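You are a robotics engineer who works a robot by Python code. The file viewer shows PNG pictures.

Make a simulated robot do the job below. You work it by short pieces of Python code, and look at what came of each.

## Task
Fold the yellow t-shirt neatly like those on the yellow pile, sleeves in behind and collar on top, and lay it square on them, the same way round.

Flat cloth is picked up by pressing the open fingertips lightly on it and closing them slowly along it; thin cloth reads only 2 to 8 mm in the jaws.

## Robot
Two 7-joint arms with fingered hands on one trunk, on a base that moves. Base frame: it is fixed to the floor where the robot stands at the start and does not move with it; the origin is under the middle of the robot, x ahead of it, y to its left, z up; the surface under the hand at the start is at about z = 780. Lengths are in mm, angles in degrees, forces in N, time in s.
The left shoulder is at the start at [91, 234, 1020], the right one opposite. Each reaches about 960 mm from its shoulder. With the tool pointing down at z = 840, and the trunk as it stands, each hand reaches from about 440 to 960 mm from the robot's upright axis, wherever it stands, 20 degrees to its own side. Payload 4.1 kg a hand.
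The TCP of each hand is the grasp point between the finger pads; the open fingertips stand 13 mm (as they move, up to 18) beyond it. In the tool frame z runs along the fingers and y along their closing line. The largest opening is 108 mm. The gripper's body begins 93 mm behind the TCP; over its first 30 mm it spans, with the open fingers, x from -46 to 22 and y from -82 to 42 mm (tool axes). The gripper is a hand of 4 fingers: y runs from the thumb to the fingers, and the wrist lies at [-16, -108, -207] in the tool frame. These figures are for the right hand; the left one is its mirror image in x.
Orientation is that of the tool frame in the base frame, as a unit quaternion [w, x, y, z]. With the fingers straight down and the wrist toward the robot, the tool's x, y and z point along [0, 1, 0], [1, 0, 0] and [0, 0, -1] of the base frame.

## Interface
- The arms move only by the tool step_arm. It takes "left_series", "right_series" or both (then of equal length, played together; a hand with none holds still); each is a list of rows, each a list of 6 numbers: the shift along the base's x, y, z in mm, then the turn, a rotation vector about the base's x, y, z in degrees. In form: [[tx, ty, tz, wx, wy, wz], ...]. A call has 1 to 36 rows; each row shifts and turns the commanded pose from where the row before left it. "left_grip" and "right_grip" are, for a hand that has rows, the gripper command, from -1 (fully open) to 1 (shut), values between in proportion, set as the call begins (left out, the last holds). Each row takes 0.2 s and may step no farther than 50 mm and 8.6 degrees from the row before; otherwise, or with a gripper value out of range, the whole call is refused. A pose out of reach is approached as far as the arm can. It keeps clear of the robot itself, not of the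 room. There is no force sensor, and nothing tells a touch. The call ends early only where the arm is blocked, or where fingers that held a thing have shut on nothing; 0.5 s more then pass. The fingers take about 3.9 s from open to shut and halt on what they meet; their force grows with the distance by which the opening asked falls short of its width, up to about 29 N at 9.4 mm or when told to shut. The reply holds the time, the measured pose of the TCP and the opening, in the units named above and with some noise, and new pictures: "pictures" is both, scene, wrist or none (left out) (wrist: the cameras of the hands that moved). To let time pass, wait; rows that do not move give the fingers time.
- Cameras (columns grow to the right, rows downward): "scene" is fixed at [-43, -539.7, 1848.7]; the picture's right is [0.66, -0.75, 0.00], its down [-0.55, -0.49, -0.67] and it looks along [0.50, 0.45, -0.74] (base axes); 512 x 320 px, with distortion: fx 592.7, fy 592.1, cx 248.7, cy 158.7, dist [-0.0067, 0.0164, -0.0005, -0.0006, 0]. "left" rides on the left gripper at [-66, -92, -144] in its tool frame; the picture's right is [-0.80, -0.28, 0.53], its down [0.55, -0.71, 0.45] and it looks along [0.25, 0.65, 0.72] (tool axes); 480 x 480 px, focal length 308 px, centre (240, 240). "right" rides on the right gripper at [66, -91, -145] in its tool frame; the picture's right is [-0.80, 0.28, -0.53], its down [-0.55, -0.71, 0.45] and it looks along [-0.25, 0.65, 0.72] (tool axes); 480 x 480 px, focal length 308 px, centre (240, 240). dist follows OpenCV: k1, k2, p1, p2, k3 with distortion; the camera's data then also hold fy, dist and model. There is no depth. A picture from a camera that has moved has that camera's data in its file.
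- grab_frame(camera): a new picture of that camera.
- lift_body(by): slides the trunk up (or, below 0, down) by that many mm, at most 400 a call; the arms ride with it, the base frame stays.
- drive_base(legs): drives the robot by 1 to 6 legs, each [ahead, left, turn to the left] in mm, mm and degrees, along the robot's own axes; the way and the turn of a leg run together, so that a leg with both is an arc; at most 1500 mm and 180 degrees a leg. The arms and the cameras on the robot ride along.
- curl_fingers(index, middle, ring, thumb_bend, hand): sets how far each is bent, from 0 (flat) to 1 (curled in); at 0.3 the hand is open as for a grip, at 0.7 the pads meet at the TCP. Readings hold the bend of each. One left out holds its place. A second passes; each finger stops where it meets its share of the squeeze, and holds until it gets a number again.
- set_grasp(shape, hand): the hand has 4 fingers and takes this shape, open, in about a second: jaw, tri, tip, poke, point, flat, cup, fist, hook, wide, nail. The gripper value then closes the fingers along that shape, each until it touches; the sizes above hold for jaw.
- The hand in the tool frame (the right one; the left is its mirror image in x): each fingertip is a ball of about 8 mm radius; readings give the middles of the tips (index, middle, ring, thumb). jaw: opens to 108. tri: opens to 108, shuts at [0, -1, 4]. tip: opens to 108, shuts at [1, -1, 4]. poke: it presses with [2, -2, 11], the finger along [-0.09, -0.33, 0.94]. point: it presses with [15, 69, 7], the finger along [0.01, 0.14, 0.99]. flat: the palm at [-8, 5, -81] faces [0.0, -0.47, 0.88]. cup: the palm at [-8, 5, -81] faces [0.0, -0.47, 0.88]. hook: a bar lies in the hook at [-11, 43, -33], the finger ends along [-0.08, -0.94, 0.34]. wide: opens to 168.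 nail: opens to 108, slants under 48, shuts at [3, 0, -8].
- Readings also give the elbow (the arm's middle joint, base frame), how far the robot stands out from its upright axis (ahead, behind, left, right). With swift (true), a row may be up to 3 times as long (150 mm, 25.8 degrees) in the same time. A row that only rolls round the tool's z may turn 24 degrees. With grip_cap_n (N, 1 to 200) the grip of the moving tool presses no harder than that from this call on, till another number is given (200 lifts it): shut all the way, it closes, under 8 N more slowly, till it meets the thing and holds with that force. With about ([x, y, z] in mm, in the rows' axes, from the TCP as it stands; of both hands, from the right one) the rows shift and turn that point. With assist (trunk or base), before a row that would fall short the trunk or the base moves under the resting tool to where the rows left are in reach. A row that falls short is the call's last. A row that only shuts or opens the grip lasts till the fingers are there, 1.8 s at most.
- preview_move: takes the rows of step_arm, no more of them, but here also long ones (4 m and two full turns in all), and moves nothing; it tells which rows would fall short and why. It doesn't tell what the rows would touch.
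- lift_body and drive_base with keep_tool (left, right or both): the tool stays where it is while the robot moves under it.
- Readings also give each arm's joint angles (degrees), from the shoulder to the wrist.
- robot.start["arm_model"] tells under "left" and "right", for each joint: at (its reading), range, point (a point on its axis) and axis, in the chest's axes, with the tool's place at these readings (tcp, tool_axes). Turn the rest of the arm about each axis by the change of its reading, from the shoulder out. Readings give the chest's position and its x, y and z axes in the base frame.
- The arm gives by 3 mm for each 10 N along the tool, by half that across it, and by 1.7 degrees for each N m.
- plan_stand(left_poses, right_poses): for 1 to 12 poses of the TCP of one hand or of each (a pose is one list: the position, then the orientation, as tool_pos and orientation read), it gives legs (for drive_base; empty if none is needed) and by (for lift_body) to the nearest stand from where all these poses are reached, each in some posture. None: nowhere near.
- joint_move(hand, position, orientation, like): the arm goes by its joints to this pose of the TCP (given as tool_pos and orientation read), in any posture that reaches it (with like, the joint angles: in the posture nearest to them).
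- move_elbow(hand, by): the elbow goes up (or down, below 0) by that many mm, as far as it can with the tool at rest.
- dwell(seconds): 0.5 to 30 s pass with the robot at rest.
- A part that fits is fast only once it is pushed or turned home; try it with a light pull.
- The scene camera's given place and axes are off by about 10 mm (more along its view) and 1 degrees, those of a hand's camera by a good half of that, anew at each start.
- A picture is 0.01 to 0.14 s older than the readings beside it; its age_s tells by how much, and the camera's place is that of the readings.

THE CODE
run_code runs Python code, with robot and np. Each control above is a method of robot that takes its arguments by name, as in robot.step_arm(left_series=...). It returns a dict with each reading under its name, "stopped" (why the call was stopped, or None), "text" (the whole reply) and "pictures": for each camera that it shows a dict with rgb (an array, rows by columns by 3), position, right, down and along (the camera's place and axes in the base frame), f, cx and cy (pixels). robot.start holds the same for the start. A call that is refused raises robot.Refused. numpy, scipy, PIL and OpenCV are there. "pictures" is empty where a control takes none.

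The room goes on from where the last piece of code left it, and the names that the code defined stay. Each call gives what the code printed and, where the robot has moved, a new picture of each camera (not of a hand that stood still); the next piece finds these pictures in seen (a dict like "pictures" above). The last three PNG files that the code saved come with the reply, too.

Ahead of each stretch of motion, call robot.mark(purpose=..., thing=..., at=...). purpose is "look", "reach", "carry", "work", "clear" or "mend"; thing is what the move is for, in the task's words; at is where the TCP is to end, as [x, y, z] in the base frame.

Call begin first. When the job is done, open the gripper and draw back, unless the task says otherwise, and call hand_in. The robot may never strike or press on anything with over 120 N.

Request:
begin()

```text
The code runs in /workdir/runs/start0.
time_s: 0.0
left_tool_pos: [624.2, 254.8, 1029.2]
left_orientation: [-0.001, 0.708, 0.706, -0.001]
left_gripper_width: 107.8
left_shape: jaw
left_bend: [0.3, 0.3, 0.3, 0.3]
left_fingertips: [[-9.2, 61.2, 4.1], [10.5, 61.4, 3.7], [28.3, 61.9, -0.2], [6.7, -61.3, 2.4]]
left_joint angles: [75.7, 68.2, -39.0, 119.4, 74.2, -97.8, 62.6]
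left_elbow: [345.0, 519.0, 1067.0]
right_tool_pos: [604.6, -260.4, 1100.6]
right_orientation: [-0.001, 0.707, 0.707, -0.001]
right_gripper_width: 107.8
right_shape: jaw
right_bend: [0.3, 0.3, 0.3, 0.3]
right_fingertips: [[8.7, 60.7, 3.9], [-9.8, 62.2, 4.5], [-27.9, 61.4, 0.5], [-7.1, -61.0, 2.3]]
right_joint angles: [86.7, 68.9, -36.2, 92.4, -102.2, 102.1, -141.3]
right_elbow: [345.0, -506.0, 1120.0]
trunk travel left (down, up): [-511.0, 429.0]
robot x, y, heading: [-3.2, -1.2, 0.1]
stands out: [710.0, 290.0, 600.0, 590.0]
chest position: [4.2, -0.1, 1004.3]
chest axes: [[1.0, 0.0, -0.0042], [0.0, 1.0, 0.0001], [0.0042, -0.0001, 1.0]]
at 0 s; pictures: scene, right, left
```

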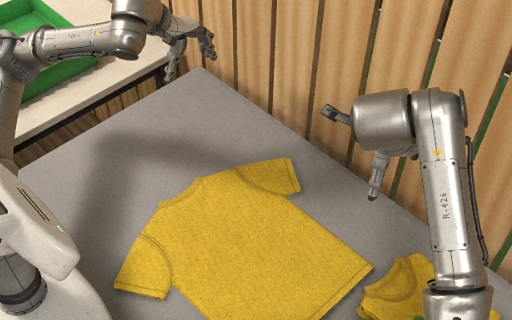

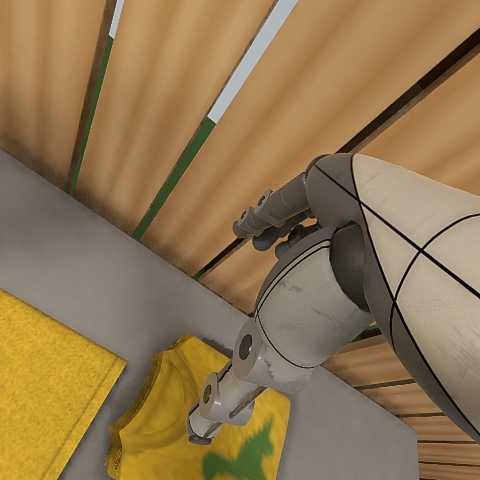

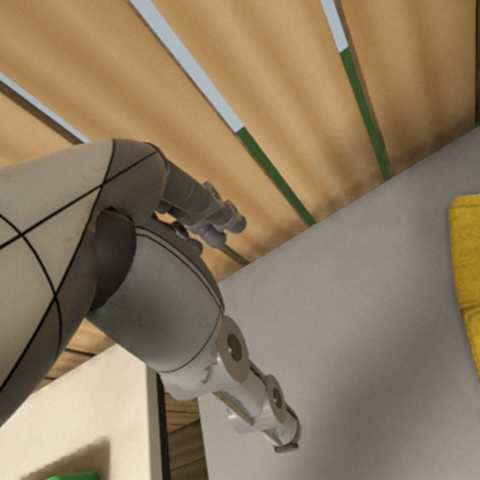

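```python
from PIL import Image
import cv2
print(robot.start.keys())
P=robot.start['pictures']
for k,v in P.items():
    print(k,{a:(b if a!='rgb' else b.shape) for a,b in v.items()})
def save(name,rgb,s=3):
    Image.fromarray(rgb).resize((int(rgb.shape[1]*s),int(rgb.shape[0]*s)),Image.LANCZOS).save(name)
save('scene0.png',P['scene']['rgb'],3)
save('right0.png',P['right']['rgb'],2)
print(robot.start['arm_model'])
```

```text
dict_keys(['stopped', 'text', 'time_s', 'left_tool_pos', 'left_orientation', 'left_gripper_width', 'left_shape', 'left_bend', 'left_fingertips', 'left_joint angles', 'left_elbow', 'right_tool_pos', 'right_orientation', 'right_gripper_width', 'right_shape', 'right_bend', 'right_fingertips', 'right_joint angles', 'right_elbow', 'trunk travel left (down, up)', 'robot x, y, heading', 'stands out', 'chest position', 'chest axes', 'pictures', 'arm_model'])
scene {'position': array([ -43. , -539.7, 1848.7]), 'right': array([ 0.6631, -0.7485,  0.    ]), 'down': array([-0.5539, -0.4908, -0.6725]), 'along': array([ 0.5034,  0.446 , -0.7401]), 'f': 592.7, 'cx': 248.7, 'cy': 158.7, 'fy': 592.1, 'dist': array([-0.0067,  0.0164, -0.0005, -0.0006,  0.    ]), 'model': 'radial', 'age_s': 0.084, 'rgb': (320, 512, 3)}
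right {'position': array([ 513.3, -195. , 1245.5]), 'right': array([ 0.284 , -0.7972,  0.5327]), 'down': array([-0.705 , -0.5502, -0.4475]), 'along': array([ 0.6499, -0.2484, -0.7183]), 'f': 308.2, 'cx': 240.0, 'cy': 240.0, 'age_s': 0.102, 'rgb': (480, 480, 3)}
left {'position': array([ 533.2,  190. , 1174.9]), 'right': array([-0.283 , -0.7976, -0.5326]), 'down': array([-0.7054,  0.5494, -0.4479]), 'along': array([ 0.6499,  0.2489, -0.7181]), 'f': 308.2, 'cx': 240.0, 'cy': 240.0, 'age_s': 0.093, 'rgb': (480, 480, 3)}
{'left': {'at': [75.75, 68.25, -39.01, 119.45, 74.16, -97.84, 62.56], 'range': [[-66.0, 170.0], [-23.0, 147.0], [-147.0, 147.0], [2.0, 144.0], [-164.0, 164.0], [-115.0, 115.0], [-172.0, 172.0]], 'point': [[65.8, 165.7, 0.6], [86.8, 234.5, 16.3], [156.8, 325.1, 26.0], [340.9, 518.7, 64.1], [397.3, 438.6, 114.8], [505.9, 271.1, 236.5], [539.3, 271.1, 192.8]], 'axis': [[0.0012, -0.9554, -0.2955], [0.2423, -0.2864, 0.927], [-0.6088, -0.7888, -0.0845], [0.4345, -0.2424, -0.8674], [-0.2787, 0.8797, -0.3854], [-0.7053, -0.4598, -0.5395], [-0.6077, 0.0003, 0.7942]], 'slides': [False, False, False, False, False, False, False], 'tcp': [615.6, 254.9, 30.3], 'tool_axes': [[0.001, 1.0, 0.0004], [1.0, -0.001, 0.0073], [0.0073, 0.0004, -1.0]]}, 'right': {'at': [86.74, 68.92, -36.17, 92.42, -102.18, 102.07, -141.32], 'range': [[-66.0, 170.0], [-23.0, 147.0], [-147.0, 147.0], [2.0, 144.0], [-164.0, 164.0], [-115.0, 115.0], [-172.0, 172.0]], 'point': [[65.8, -165.6, 0.6], [87.5, -233.1, 20.3], [158.4, -320.5, 43.4], [339.8, -506.0, 117.4], [410.6, -464.6, 191.1], [485.8, -276.6, 307.8], [519.2, -276.6, 264.1]], 'axis': [[-0.0012, -0.9553, 0.2956], [-0.0529, -0.2951, -0.954], [0.6175, -0.7605, 0.201], [-0.6024, -0.2929, 0.7426], [0.4793, 0.6112, 0.6299], [-0.4968, 0.7806, -0.3793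], [0.6072, 0.0004, -0.7945]], 'slides': [False, False, False, False, False, False, False], 'tcp': [595.4, -260.3, 101.6], 'tool_axes': [[-0.0004, 1.0, 0.0002], [1.0, 0.0004, 0.0068], [0.0068, 0.0002, -1.0]]}}
at 0 s; pictures: scene0.png, right0.png
```

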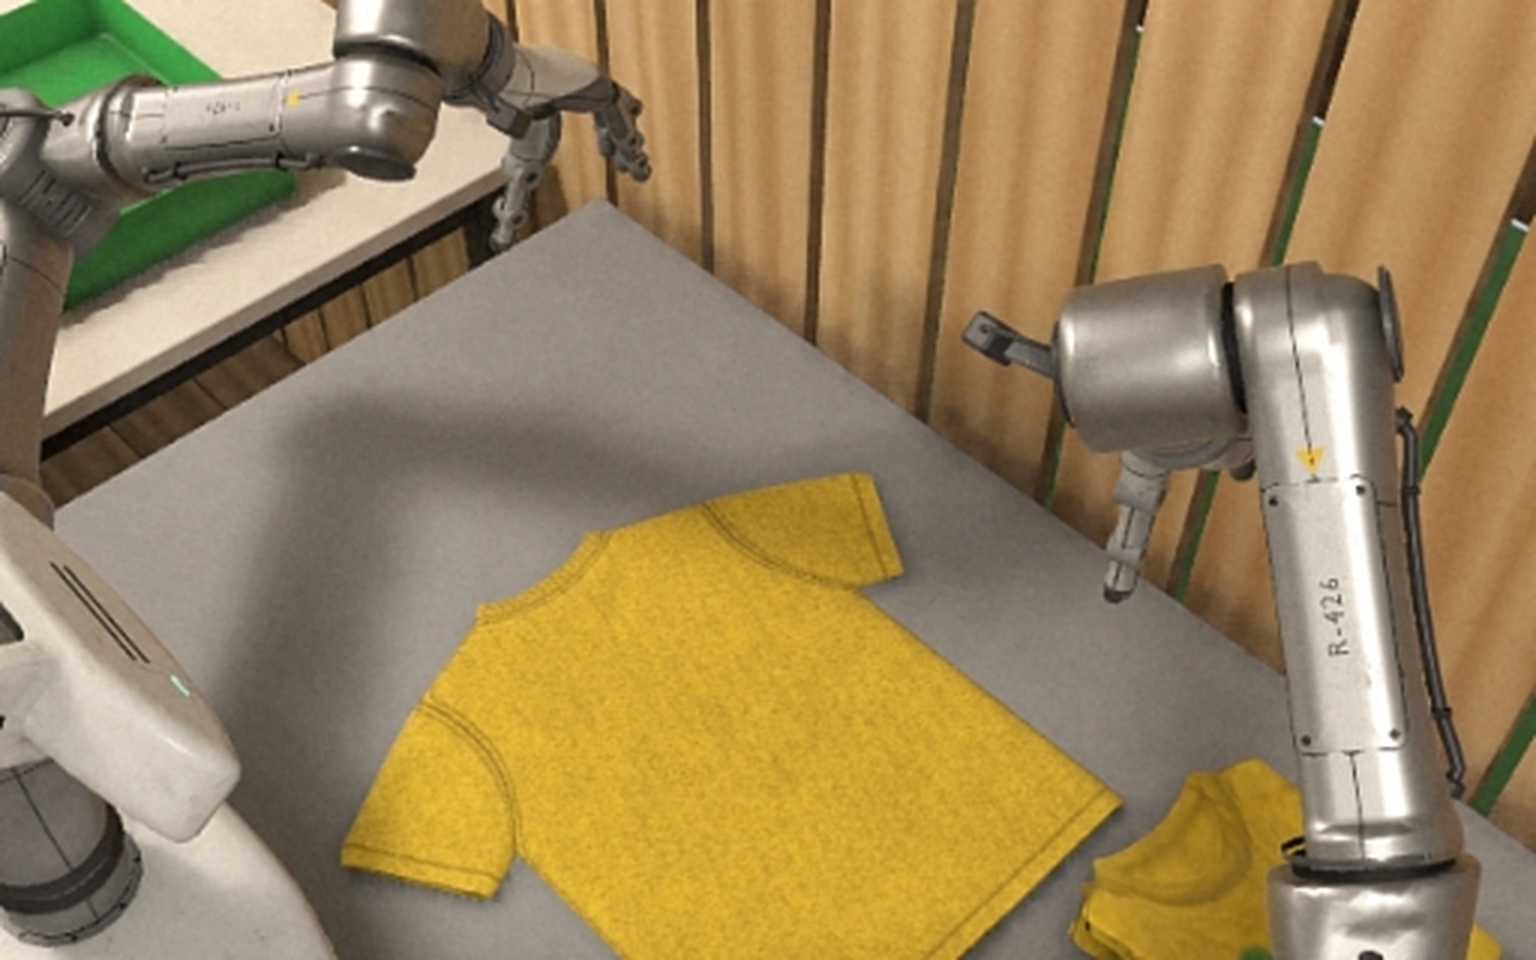

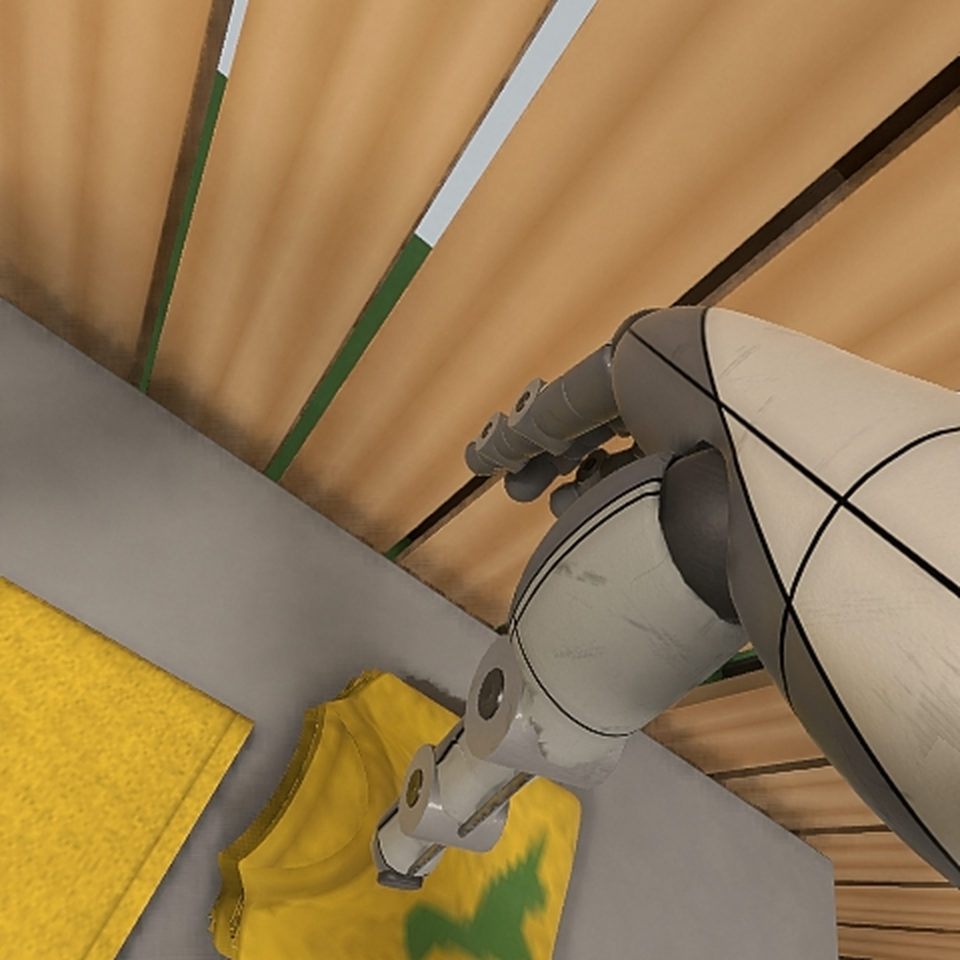

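```python
def proj(c,pts):
    pts=np.asarray(pts,float)
    d=pts-c['position']
    X=d@c['right'];Y=d@c['down'];Z=d@c['along']
    x=X/Z;y=Y/Z
    if 'dist' in c and c['dist'] is not None:
        k1,k2,p1,p2,k3=c['dist'];r2=x*x+y*y
        rad=1+k1*r2+k2*r2**2+k3*r2**3
        x,y=x*rad+2*p1*x*y+p2*(r2+2*x*x), y*rad+p1*(r2+2*y*y)+2*p2*x*y
    u=c['f']*x+c['cx'];v=c.get('fy',c['f'])*y+c['cy']
    u=np.where(Z>1,u,-1e4);v=np.where(Z>1,v,-1e4)
    return np.stack([u,v],-1)
def ray(c,u,v):
    x=(u-c['cx'])/c['f'];y=(v-c['cy'])/c.get('fy',c['f'])
    if 'dist' in c and c['dist'] is not None:
        K=np.array([[c['f'],0,c['cx']],[0,c.get('fy',c['f']),c['cy']],[0,0,1]])
        x,y=cv2.undistortPoints(np.array([[[u,v]]],float),K,np.array(c['dist']))[0,0]
    d=x*c['right']+y*c['down']+c['along']
    return d/np.linalg.norm(d)
def bp(c,u,v,z=780):
    d=ray(c,u,v);t=(z-c['position'][2])/d[2]
    return c['position']+t*d
def ortho(c,z=780,xr=(150,1050),yr=(-750,650),s=1.0,grid=True):
    xs=np.arange(xr[1],xr[0],-1/s);ys=np.arange(yr[1],yr[0],-1/s)
    Y,X=np.meshgrid(ys,xs)
    uv=proj(c,np.stack([X,Y,np.full_like(X,z)],-1)).astype(np.float32)
    im=cv2.remap(c['rgb'],uv[...,0],uv[...,1],cv2.INTER_CUBIC,borderValue=(0,0,0))
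    im=np.ascontiguousarray(im)
    if grid:
        g=im.copy()
        st=100 if s<1.5 else 50
        for x in range(int(np.ceil(xr[0]/st)*st),xr[1],st):
            r=int((xr[1]-x)*s);cv2.line(g,(0,r),(im.shape[1],r),(0,80,255),1)
        for y in range(int(np.ceil(yr[0]/st)*st),yr[1],st):
            q=int((yr[1]-y)*s);cv2.line(g,(q,0),(q,im.shape[0]),(0,80,255),1)
        im=cv2.addWeighted(im,0.65,g,0.35,0)
        for x in range(int(np.ceil(xr[0]/st)*st),xr[1],st):
            r=int((xr[1]-x)*s);cv2.putText(im,str(x),(2,r-2),0,0.45,(255,255,255),1)
        for y in range(int(np.ceil(yr[0]/st)*st),yr[1],st):
            q=int((yr[1]-y)*s);cv2.putText(im,str(y),(q+2,12),0,0.45,(255,255,255),1)
    return im
for k in P: Image.fromarray(ortho(P[k])).save(f'o_{k}.png')
```

```text
at 0 s; pictures: o_scene.png, o_right.png, o_left.png
```

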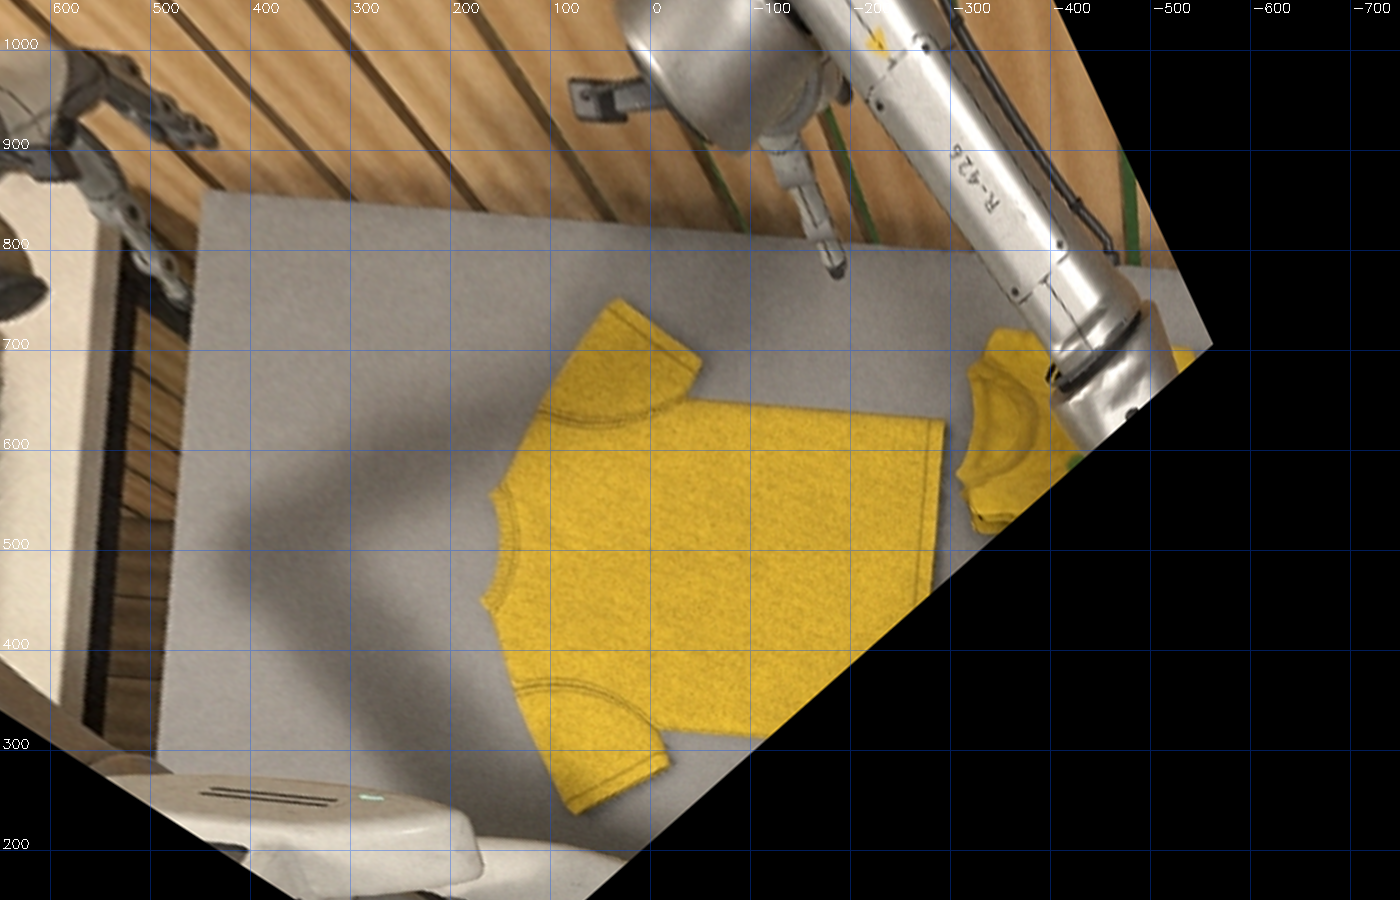

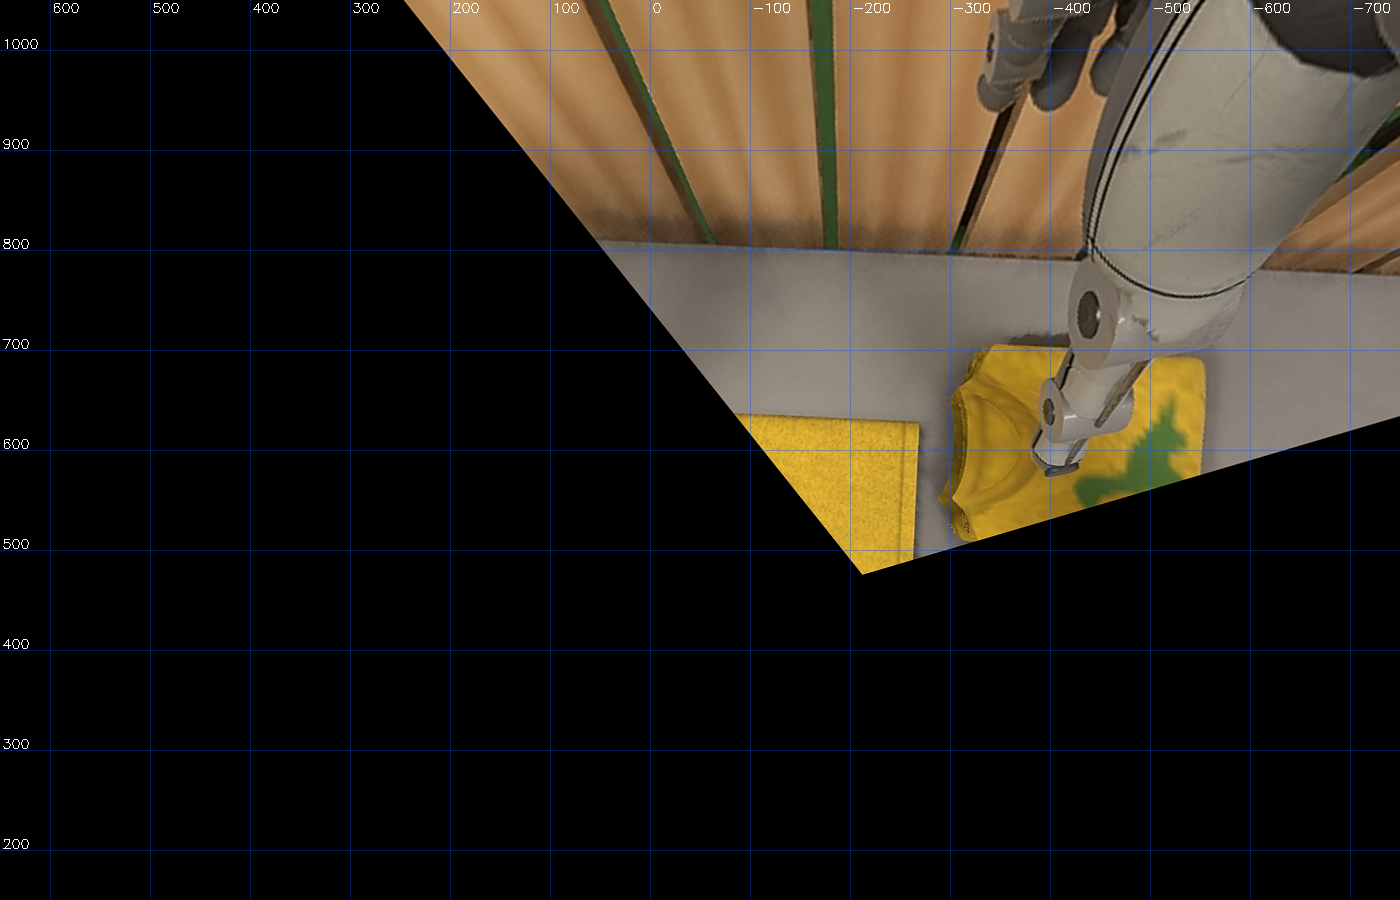

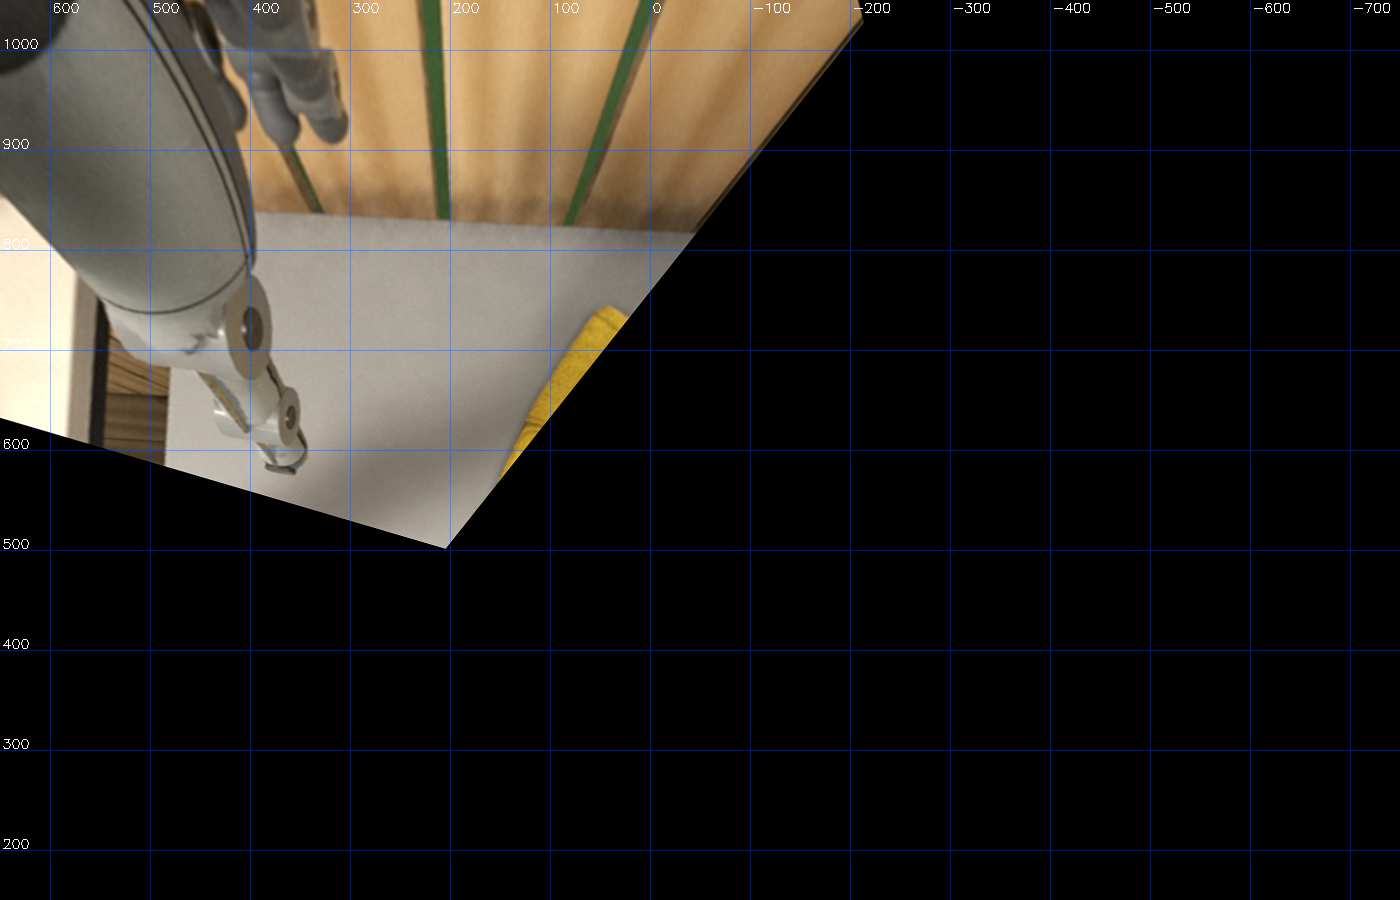

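```python
q0=[0,0.7071,0.7071,0]
r=robot.plan_stand(left_poses=[[255,65,792]+q0,[390,60,920]+q0,[530,50,800]+q0,[730,35,792]+q0],right_poses=[[320,-240,792]+q0,[430,-250,800]+q0,[615,-255,792]+q0])
print(r['text'] if isinstance(r,dict) else r)
r=robot.plan_stand(left_poses=[[255,65,792]+q0,[390,60,920]+q0,[530,50,800]+q0],right_poses=[[320,-240,792]+q0,[430,-250,800]+q0])
print(r['text'] if isinstance(r,dict) else r)
r=robot.preview_move(left_series=[[-150,-100,-100,0,0,0],[-100,-90,-100,0,0,0],[-50,0,-35,0,0,0],[-70,0,0,0,0,0]],right_series=[[-100,0,-100,0,0,0],[-100,20,-100,0,0,0],[-50,0,-100,0,0,0],[-35,0,-8,0,0,0]])
print(r['text'])
```

```text
legs: [[0.0, 0.0, -15.0]]
by: 300.0
legs: [[-75.0, 75.0, 0.0]]
by: 0.0
left hand would fall short: row 1, 2, 3, 4 (row 1: joint 4, 6 at its end (1 is at the shoulder); short by 51.0 mm and 0.0 degrees; the last pose is in reach with the trunk moved by 250.0 mm; with assist the robot looks for a place from which the rows are in reach)
right hand would fall short: row 3, 4 (row 3: joint 4 at its end (1 is at the shoulder); short by 100.0 mm and 0.0 degrees; the last pose is in reach with the trunk moved by -200.0 mm; with assist the robot looks for a place from which the rows are in reach)
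left fingertips at the last pose, as now bent (base frame): [[314.0, 56.0, 791.0], [315.0, 75.0, 791.0], [315.0, 93.0, 795.0], [192.0, 72.0, 793.0]]
right fingertips at the last pose, as now bent (base frame): [[379.0, -231.0, 789.0], [380.0, -250.0, 789.0], [380.0, -268.0, 793.0], [257.0, -247.0, 791.0]]
at 0 s; pictures: scene
```

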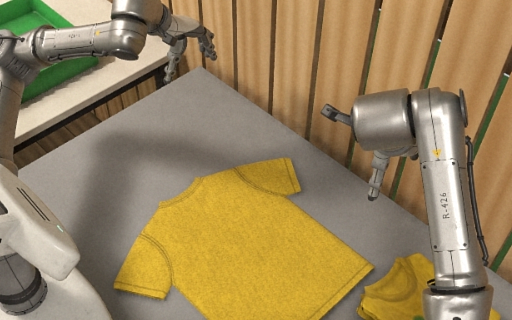

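```python
from scipy.spatial.transform import Rotation as Rot
from scipy.optimize import least_squares
AM=robot.start['arm_model']
def rod(a,t):
    a=np.asarray(a,float);a=a/np.linalg.norm(a)
    K=np.array([[0,-a[2],a[1]],[a[2],0,-a[0]],[-a[1],a[0],0]])
    return np.eye(3)+np.sin(t)*K+(1-np.cos(t))*K@K
def fk(h,q,full=False):
    m=AM[h];R=np.eye(3);t=np.zeros(3);pts=[]
    for i in range(7):
        p=np.array(m['point'][i]);pts.append(R@p+t)
        Ri=rod(m['axis'][i],np.radians(q[i]-m['at'][i]))
        t=R@(p-Ri@p)+t;R=R@Ri
    tcp=R@np.array(m['tcp'])+t;T=R@np.array(m['tool_axes']).T
    return (tcp,T,pts) if full else (tcp,T)
def chest(bx,by,hd,cz):
    Rc=rod([0,0,1],np.radians(hd));return np.array([bx,by,cz])+Rc@np.array([7,1,0]),Rc
R0=np.array([[0,1,0],[1,0,0],[0,0,-1.]])
def tool(yaw=0,pitch=0,roll=0):
    # pitch>0: fingers point away from the wrist side (forward); yaw about base z
    return rod([0,0,1],np.radians(yaw))@rod([0,1,0],np.radians(-pitch))@rod([1,0,0],np.radians(roll))@R0
def ik(h,pos,R,ch,q0,w=0.02):
    c,Rc=ch;pl=Rc.T@(np.array(pos)-c);Rl=Rc.T@R
    rg=np.array(AM[h]['range']);mid=rg.mean(1);hw=(rg[:,1]-rg[:,0])/2
    def f(q):
        p,T=fk(h,q)
        return np.concatenate([p-pl,200*Rot.from_matrix(T@Rl.T).as_rotvec(),1.0*((q-mid)/hw)**3,w*0.1*(q-q0)])
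    s=least_squares(f,np.clip(q0,rg[:,0]+2.1,rg[:,1]-2.1),bounds=(rg[:,0]+2,rg[:,1]-2),max_nfev=60)
    e=f(s.x);marg=np.minimum(s.x-rg[:,0],rg[:,1]-s.x)
    return s.x,np.linalg.norm(e[:6]),marg
QL=np.array(AM['left']['at']);QR=np.array(AM['right']['at'])
Lp=[[255,65,795],[390,60,920],[530,50,800],[725,35,795],[590,40,920],[450,50,800]]
Rp=[[320,-245,795],[430,-250,800],[615,-255,795],[500,-250,800]]
for st in [(0,0,0,1304),(0,-80,0,1304),(-60,-80,0,1304),(-100,-80,0,1250),(-150,-80,0,1200),(-200,-80,0,1100),(0,0,0,1400),(-100,-80,0,1350)]:
    ch=chest(*st);out=[]
    for h,ps,q in (('left',Lp,QL),('right',Rp,QR)):
        for p in ps:
            q,e,m=ik(h,p,R0,ch,q);out.append(f"{e:.0f}/{m.min():.0f}(j{m.argmin()+1})")
    print(st,out)
```

```text
(0, 0, 0, 1304) ['0/19(j4)', '0/12(j4)', '0/35(j6)', '0/33(j2)', '0/21(j6)', '0/31(j4)', '9/2(j5)', '5/2(j5)', '0/11(j5)', '0/4(j5)']
(0, -80, 0, 1304) ['0/13(j4)', '0/4(j4)', '0/35(j4)', '0/38(j2)', '0/24(j6)', '0/25(j4)', '1/2(j3)', '3/2(j3)', '0/14(j5)', '0/3(j5)']
(-60, -80, 0, 1304) ['0/14(j4)', '0/9(j4)', '0/43(j6)', '0/39(j2)', '0/31(j6)', '0/31(j4)', '2/2(j3)', '0/3(j5)', '0/22(j5)', '0/8(j5)']
(-100, -80, 0, 1250) ['0/7(j4)', '0/5(j4)', '0/40(j4)', '0/43(j2)', '0/34(j6)', '0/28(j4)', '0/2(j5)', '0/11(j5)', '0/33(j5)', '0/17(j5)']
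(-150, -80, 0, 1200) ['0/5(j4)', '0/7(j6)', '0/43(j4)', '0/36(j4)', '0/41(j6)', '0/28(j4)', '0/11(j5)', '0/21(j5)', '0/47(j5)', '0/28(j5)']
(-200, -80, 0, 1100) ['0/2(j6)', '14/2(j2)', '0/23(j6)', '8/19(j4)', '0/54(j4)', '0/28(j4)', '0/18(j4)', '0/37(j5)', '0/37(j7)', '0/44(j5)']
(0, 0, 0, 1400) ['0/35(j4)', '0/23(j4)', '0/39(j2)', '0/29(j2)', '0/35(j6)', '0/41(j2)', '16/2(j5)', '11/2(j5)', '0/8(j5)', '8/2(j5)']
(-100, -80, 0, 1350) ['0/24(j4)', '0/18(j4)', '0/49(j2)', '0/19(j4)', '0/48(j4)', '0/43(j4)', '6/2(j5)', '0/2(j5)', '0/29(j5)', '0/9(j5)']
at 0 s; pictures: none, as the robot has not moved
```

```python
def ikbest(h,pos,R,ch,branch):
    best=None
    seeds={('left',0):[QL,[40,50,-30,100,60,-60,60],[60,30,0,90,90,-60,0],[60,70,-60,90,30,-60,120]],
           ('right',0):[QR,[40,50,-30,100,-120,60,-120],[60,30,0,90,-90,60,-160],[60,70,-60,90,-140,60,-60]],
           ('right',1):[[86,68,-36,92,78,-102,39],[40,50,-30,100,60,-60,60],[60,30,0,90,90,-60,0],[60,70,-60,90,30,-60,120]]}[(h,branch)]
    for s in seeds:
        q,e,m=ik(h,pos,R,ch,np.array(s,float),w=0.002)
        if np.sign(q[5])!=np.sign(s[5]): continue
        sc=m.min()-10*e
        if best is None or sc>best[0]: best=(sc,q,e,m)
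    return best
def show(h,pos,yaw,st,branch=0,pitch=0):
    b=ikbest(h,pos,tool(yaw,pitch),chest(*st),branch)
    if b is None: print(h,pos,yaw,'none');return
    print(f"  {h}{branch} {pos} yaw{yaw} err{b[2]:.0f} marg{b[3].min():.0f}(j{b[3].argmin()+1})",np.round(b[1]).astype(int))
for st in [(-60,-300,0,1300),(-60,-300,25,1300),(-60,-150,0,1300)]:
    print(st)
    show('left',[395,-255,795],75,st);show('left',[415,130,795],75,st)
    for b in (0,1):
        show('right',[550,-265,795],105,st,b);show('right',[570,120,795],105,st,b)
for st in [(0,-300,0,1300),(0,-150,0,1300),(0,-150,-25,1300)]:
    print(st)
    show('left',[685,-320,840],-105,st);show('left',[685,-560,1050],-105,st)
    for b in (0,1):
        show('right',[530,-310,840],-75,st,b);show('right',[530,-550,1050],-75,st,b)
```

```text
(-60, -300, 0, 1300)
  left0 [395, -255, 795] yaw75 err0 marg4(j6) [   5  -17  -37   85  -46 -111  104]
  left0 [415, 130, 795] yaw75 err0 marg18(j6) [ 19  60 -61 113  20 -97 136]
right [550, -265, 795] 105 none
right [570, 120, 795] 105 none
  right1 [550, -265, 795] yaw105 err0 marg44(j2) [ 58  21 -72  70  96 -54 -60]
  right1 [570, 120, 795] yaw105 err100 marg2(j2) [ 72 -21 -82  30  97 -29 -52]
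(-60, -300, 25, 1300)
  left0 [395, -255, 795] yaw75 err0 marg8(j7) [  65   -8 -103   84   51 -106  164]
  left0 [415, 130, 795] yaw75 err0 marg19(j6) [ 21  11 -36  87 -16 -96  87]
right [550, -265, 795] 105 none
right [570, 120, 795] 105 none
  right1 [550, -265, 795] yaw105 err0 marg47(j4) [ 32  50 -51  97  83 -53 -46]
  right1 [570, 120, 795] yaw105 err24 marg19(j2) [ 67  -4 -57  21  91 -45 -60]
(-60, -150, 0, 1300)
  left0 [395, -255, 795] yaw75 err16 marg2(j6) [  57   -5  -91   77   52 -113  170]
  left0 [415, 130, 795] yaw75 err0 marg2(j6) [  29   44  -71  115   22 -113  147]
right [550, -265, 795] 105 none
right [570, 120, 795] 105 none
  right1 [550, -265, 795] yaw105 err0 marg50(j6) [ 47  34 -58  77  94 -65 -69]
  right1 [570, 120, 795] yaw105 err31 marg5(j2) [ 69 -18 -60  21  91 -50 -71]
(0, -300, 0, 1300)
  left0 [685, -320, 840] yaw-105 err0 marg38(j2) [ 66  15 -67  48 105 -64 -73]
  left0 [685, -560, 1050] yaw-105 err14 marg11(j2) [ 91 -12 -44  21  91 -72 -63]
  right0 [530, -310, 840] yaw-75 err0 marg28(j6) [  86    9 -111   72  -99   87  -21]
  right0 [530, -550, 1050] yaw-75 err0 marg27(j6) [ 104   54 -113  110  -99   88  -31]
  right1 [530, -310, 840] yaw-75 err2 marg2(j2) [  20  -21  -30   75  -44 -113  103]
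  right1 [530, -550, 1050] yaw-75 err0 marg3(j7) [  99   58 -110  133   77  -94  169]
(0, -150, 0, 1300)
  left0 [685, -320, 840] yaw-105 err17 marg14(j2) [ 72  -9 -52  21  91 -62 -77]
  left0 [685, -560, 1050] yaw-105 err74 marg3(j2) [ 93 -20 -51  21  91 -53 -54]
  right0 [530, -310, 840] yaw-75 err0 marg31(j6) [  82   29 -112   90 -110   84  -20]
  right0 [530, -550, 1050] yaw-75 err0 marg27(j6) [  93   77 -104  112 -112   88  -49]
  right1 [530, -310, 840] yaw-75 err0 marg6(j6) [  13  -12  -20   91  -46 -109   87]
  right1 [530, -550, 1050] yaw-75 err0 marg11(j4) [ 76  80 -93 133  61 -98 147]
(0, -150, -25, 1300)
  left0 [685, -320, 840] yaw-105 err0 marg61(j2) [ 55  38 -65  73  96 -51 -49]
  left0 [685, -560, 1050] yaw-105 err1 marg19(j4) [ 86   3 -46  21  91 -69 -54]
  right0 [530, -310, 840] yaw-75 err0 marg24(j2) [  85    1 -105   66 -113   86  -40]
  right0 [530, -550, 1050] yaw-75 err0 marg35(j6) [ 102   40 -107   90 -105   80  -58]
  right1 [530, -310, 840] yaw-75 err0 marg16(j7) [  74    6 -102   88   55  -98  156]
  right1 [530, -550, 1050] yaw-75 err0 marg26(j6) [  95   44 -103  112   67  -89  142]
at 0 s; pictures: none, as the robot has not moved
```

```python
for st in [(-100,-100,0,1280),(-120,-100,0,1280),(-100,-100,0,1330)]:
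    print(st)
    for p in [[255,65,795],[255,65,950],[390,60,920],[530,50,800],[725,35,795],[725,35,900],[450,50,800]]: show('left',p,0,st)
    for p in [[320,-245,795],[320,-245,1000],[615,-255,795]]: show('right',p,0,st,1)
```

```text
(-100, -100, 0, 1280)
  left0 [255, 65, 795] yaw0 err0 marg12(j4) [ -8  35 -56 132 -20 -80  62]
  left0 [255, 65, 950] yaw0 err32 marg2(j2) [ -13  -21  -30  142  -39 -101   -4]
  left0 [390, 60, 920] yaw0 err0 marg6(j4) [ 36  52 -70 138  13 -90  87]
  left0 [530, 50, 800] yaw0 err0 marg44(j4) [ 30  33 -56 100  10 -70  66]
  left0 [725, 35, 795] yaw0 err0 marg44(j2) [ 58  21 -73  50  36 -43  60]
  left0 [725, 35, 900] yaw0 err0 marg53(j2) [ 62  30 -70  67  39 -56  61]
  left0 [450, 50, 800] yaw0 err0 marg32(j4) [ 21  36 -57 112   3 -76  68]
  right1 [320, -245, 795] yaw0 err0 marg18(j4) [  1  31 -54 126 -13 -82  61]
  right1 [320, -245, 1000] yaw0 err7 marg2(j2) [   5  -21  -22  142  -34 -113   -4]
  right1 [615, -255, 795] yaw0 err0 marg56(j6) [ 43  34 -65  83  20 -59  69]
(-120, -100, 0, 1280)
  left0 [255, 65, 795] yaw0 err0 marg14(j4) [-10  29 -49 130 -18 -79  53]
  left0 [255, 65, 950] yaw0 err22 marg2(j2) [ -10  -21  -26  142  -35 -103   -5]
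  left0 [390, 60, 920] yaw0 err0 marg9(j4) [ 38  52 -70 135  16 -88  86]
  left0 [530, 50, 800] yaw0 err0 marg47(j4) [ 38  37 -65  97  14 -66  74]
  left0 [725, 35, 795] yaw0 err0 marg37(j4) [ 60  16 -73  39  41 -39  54]
  left0 [725, 35, 900] yaw0 err0 marg51(j2) [ 65  28 -72  60  43 -52  59]
  left0 [450, 50, 800] yaw0 err0 marg35(j4) [ 25  36 -58 109   5 -74  70]
  right1 [320, -245, 795] yaw0 err0 marg20(j4) [  4  31 -53 124 -11 -81  61]
  right1 [320, -245, 1000] yaw0 err2 marg2(j6) [   8  -21  -19  141  -31 -113   -4]
  right1 [615, -255, 795] yaw0 err0 marg55(j2) [ 45  32 -65  78  22 -57  67]
(-100, -100, 0, 1330)
  left0 [255, 65, 795] yaw0 err0 marg21(j4) [ -8  36 -58 123 -22 -72  67]
  left0 [255, 65, 950] yaw0 err10 marg2(j2) [-24 -21 -27 142 -30 -88  -6]
  left0 [390, 60, 920] yaw0 err0 marg13(j4) [ 22  43 -59 131   5 -88  73]
  left0 [530, 50, 800] yaw0 err0 marg52(j6) [ 28  31 -58  92   7 -63  67]
  left0 [725, 35, 795] yaw0 err0 marg32(j4) [ 57  13 -76  34  38 -34  57]
  left0 [725, 35, 900] yaw0 err0 marg49(j2) [ 59  26 -70  60  36 -51  60]
  left0 [450, 50, 800] yaw0 err0 marg40(j4) [ 17  31 -54 104  -2 -70  65]
  right1 [320, -245, 795] yaw0 err0 marg26(j4) [ -2  29 -53 118 -16 -73  61]
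  right1 [320, -245, 1000] yaw0 err0 marg2(j4) [   0   -4  -30  142  -22 -109   16]
  right1 [615, -255, 795] yaw0 err0 marg53(j2) [ 41  30 -66  75  17 -53  69]
at 0 s; pictures: none, as the robot has not moved
```

```python
LOG=[]
def rep(r,keys=('left','right')):
    global last
    last=r
    print('t',r.get('time_s'),'stopped',r.get('stopped'),'base',r.get('robot x, y, heading'),'chest',r.get('chest position'))
    for h in keys:
        print(h,r[h+'_tool_pos'],r[h+'_orientation'],'w',r[h+'_gripper_width'],'q',r[h+'_joint angles'])
        print('   tips',r[h+'_fingertips'],r[h+'_bend'])
robot.mark(purpose='reach',thing='near edge of the yellow t-shirt',at=[255,65,900])
r=robot.drive_base(legs=[[-160,-100,0]]);rep(r)
r=robot.lift_body(by=310);rep(r)
```

```text
t 1.9 stopped None base [-161.4, -104.1, 0.3] chest [-156.4, -103.5, 1004.4]
left [461.2, 156.0, 1030.2] [-0.001, 0.705, 0.71, 0.001] w 107.8 q [75.8, 68.3, -39.0, 119.5, 74.2, -97.9, 62.6]
   tips [[-9.2, 61.2, 4.1], [10.5, 61.4, 3.7], [28.3, 61.9, -0.2], [6.7, -61.3, 2.4]] [0.3, 0.3, 0.3, 0.3]
right [445.3, -359.5, 1101.4] [0.0, 0.704, 0.71, 0.0] w 107.8 q [86.8, 68.9, -36.1, 92.4, -102.1, 102.1, -141.3]
   tips [[8.7, 60.7, 3.9], [-9.8, 62.2, 4.5], [-27.9, 61.4, 0.5], [-7.1, -61.0, 2.3]] [0.3, 0.3, 0.3, 0.3]
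t 6.4 stopped None base [-161.4, -104.1, 0.3] chest [-154.1, -103.3, 1314.7]
left [463.0, 156.5, 1338.5] [-0.001, 0.705, 0.71, 0.0] w 107.8 q [75.6, 68.4, -38.9, 119.7, 74.2, -97.9, 62.6]
   tips [[-9.2, 61.2, 4.1], [10.5, 61.4, 3.7], [28.3, 61.9, -0.2], [6.7, -61.3, 2.4]] [0.3, 0.3, 0.3, 0.3]
right [446.9, -359.1, 1410.1] [-0.001, 0.704, 0.71, -0.001] w 107.8 q [86.5, 68.9, -35.9, 92.7, -102.2, 102.3, -141.2]
   tips [[8.7, 60.7, 3.9], [-9.8, 62.2, 4.5], [-27.9, 61.4, 0.5], [-7.1, -61.0, 2.3]] [0.3, 0.3, 0.3, 0.3]
at 6 s; pictures: scene, right, left
```

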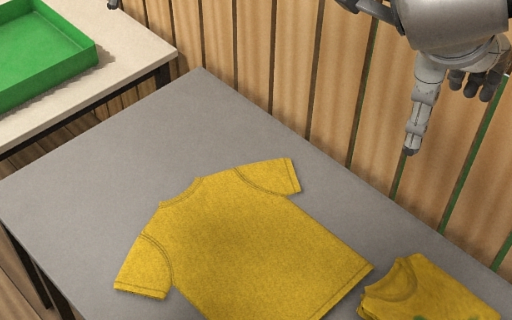

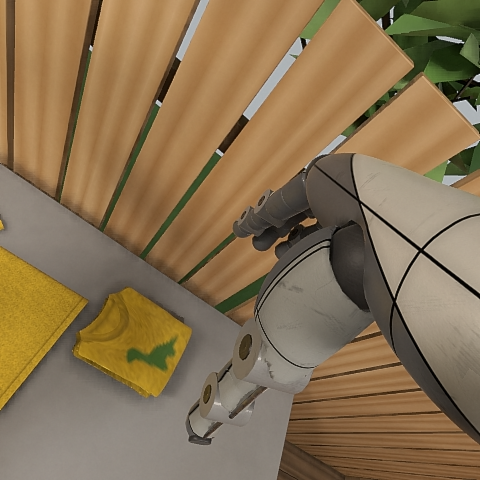

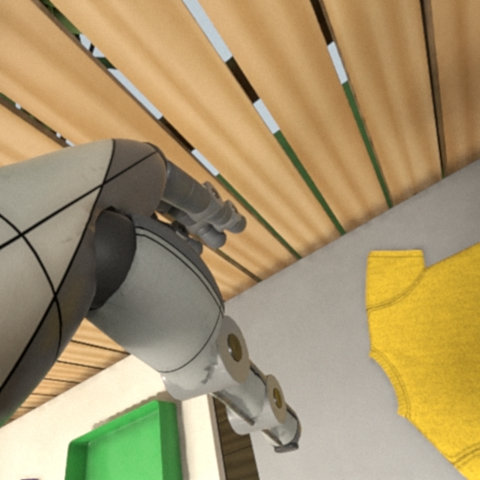

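```python
def grab(cam,n=1):
    fr=[robot.grab_frame(camera=cam) for _ in range(n)]
    fr=[f['pictures'][cam] if 'pictures' in f else f for f in fr]
    c=dict(fr[0]);c['rgb']=np.mean([f['rgb'].astype(float) for f in fr],0).round().astype(np.uint8)
    for k in ('position','right','down','along'): c[k]=np.mean([f[k] for f in fr],0)
    return c
P1={k:grab(k,4) for k in ('scene','left','right')}
for k in P1: Image.fromarray(ortho(P1[k],xr=(100,950),yr=(-850,600))).save(f'o_{k}.png')
```

```text
at 6 s; pictures: o_scene.png, o_left.png, o_right.png
```

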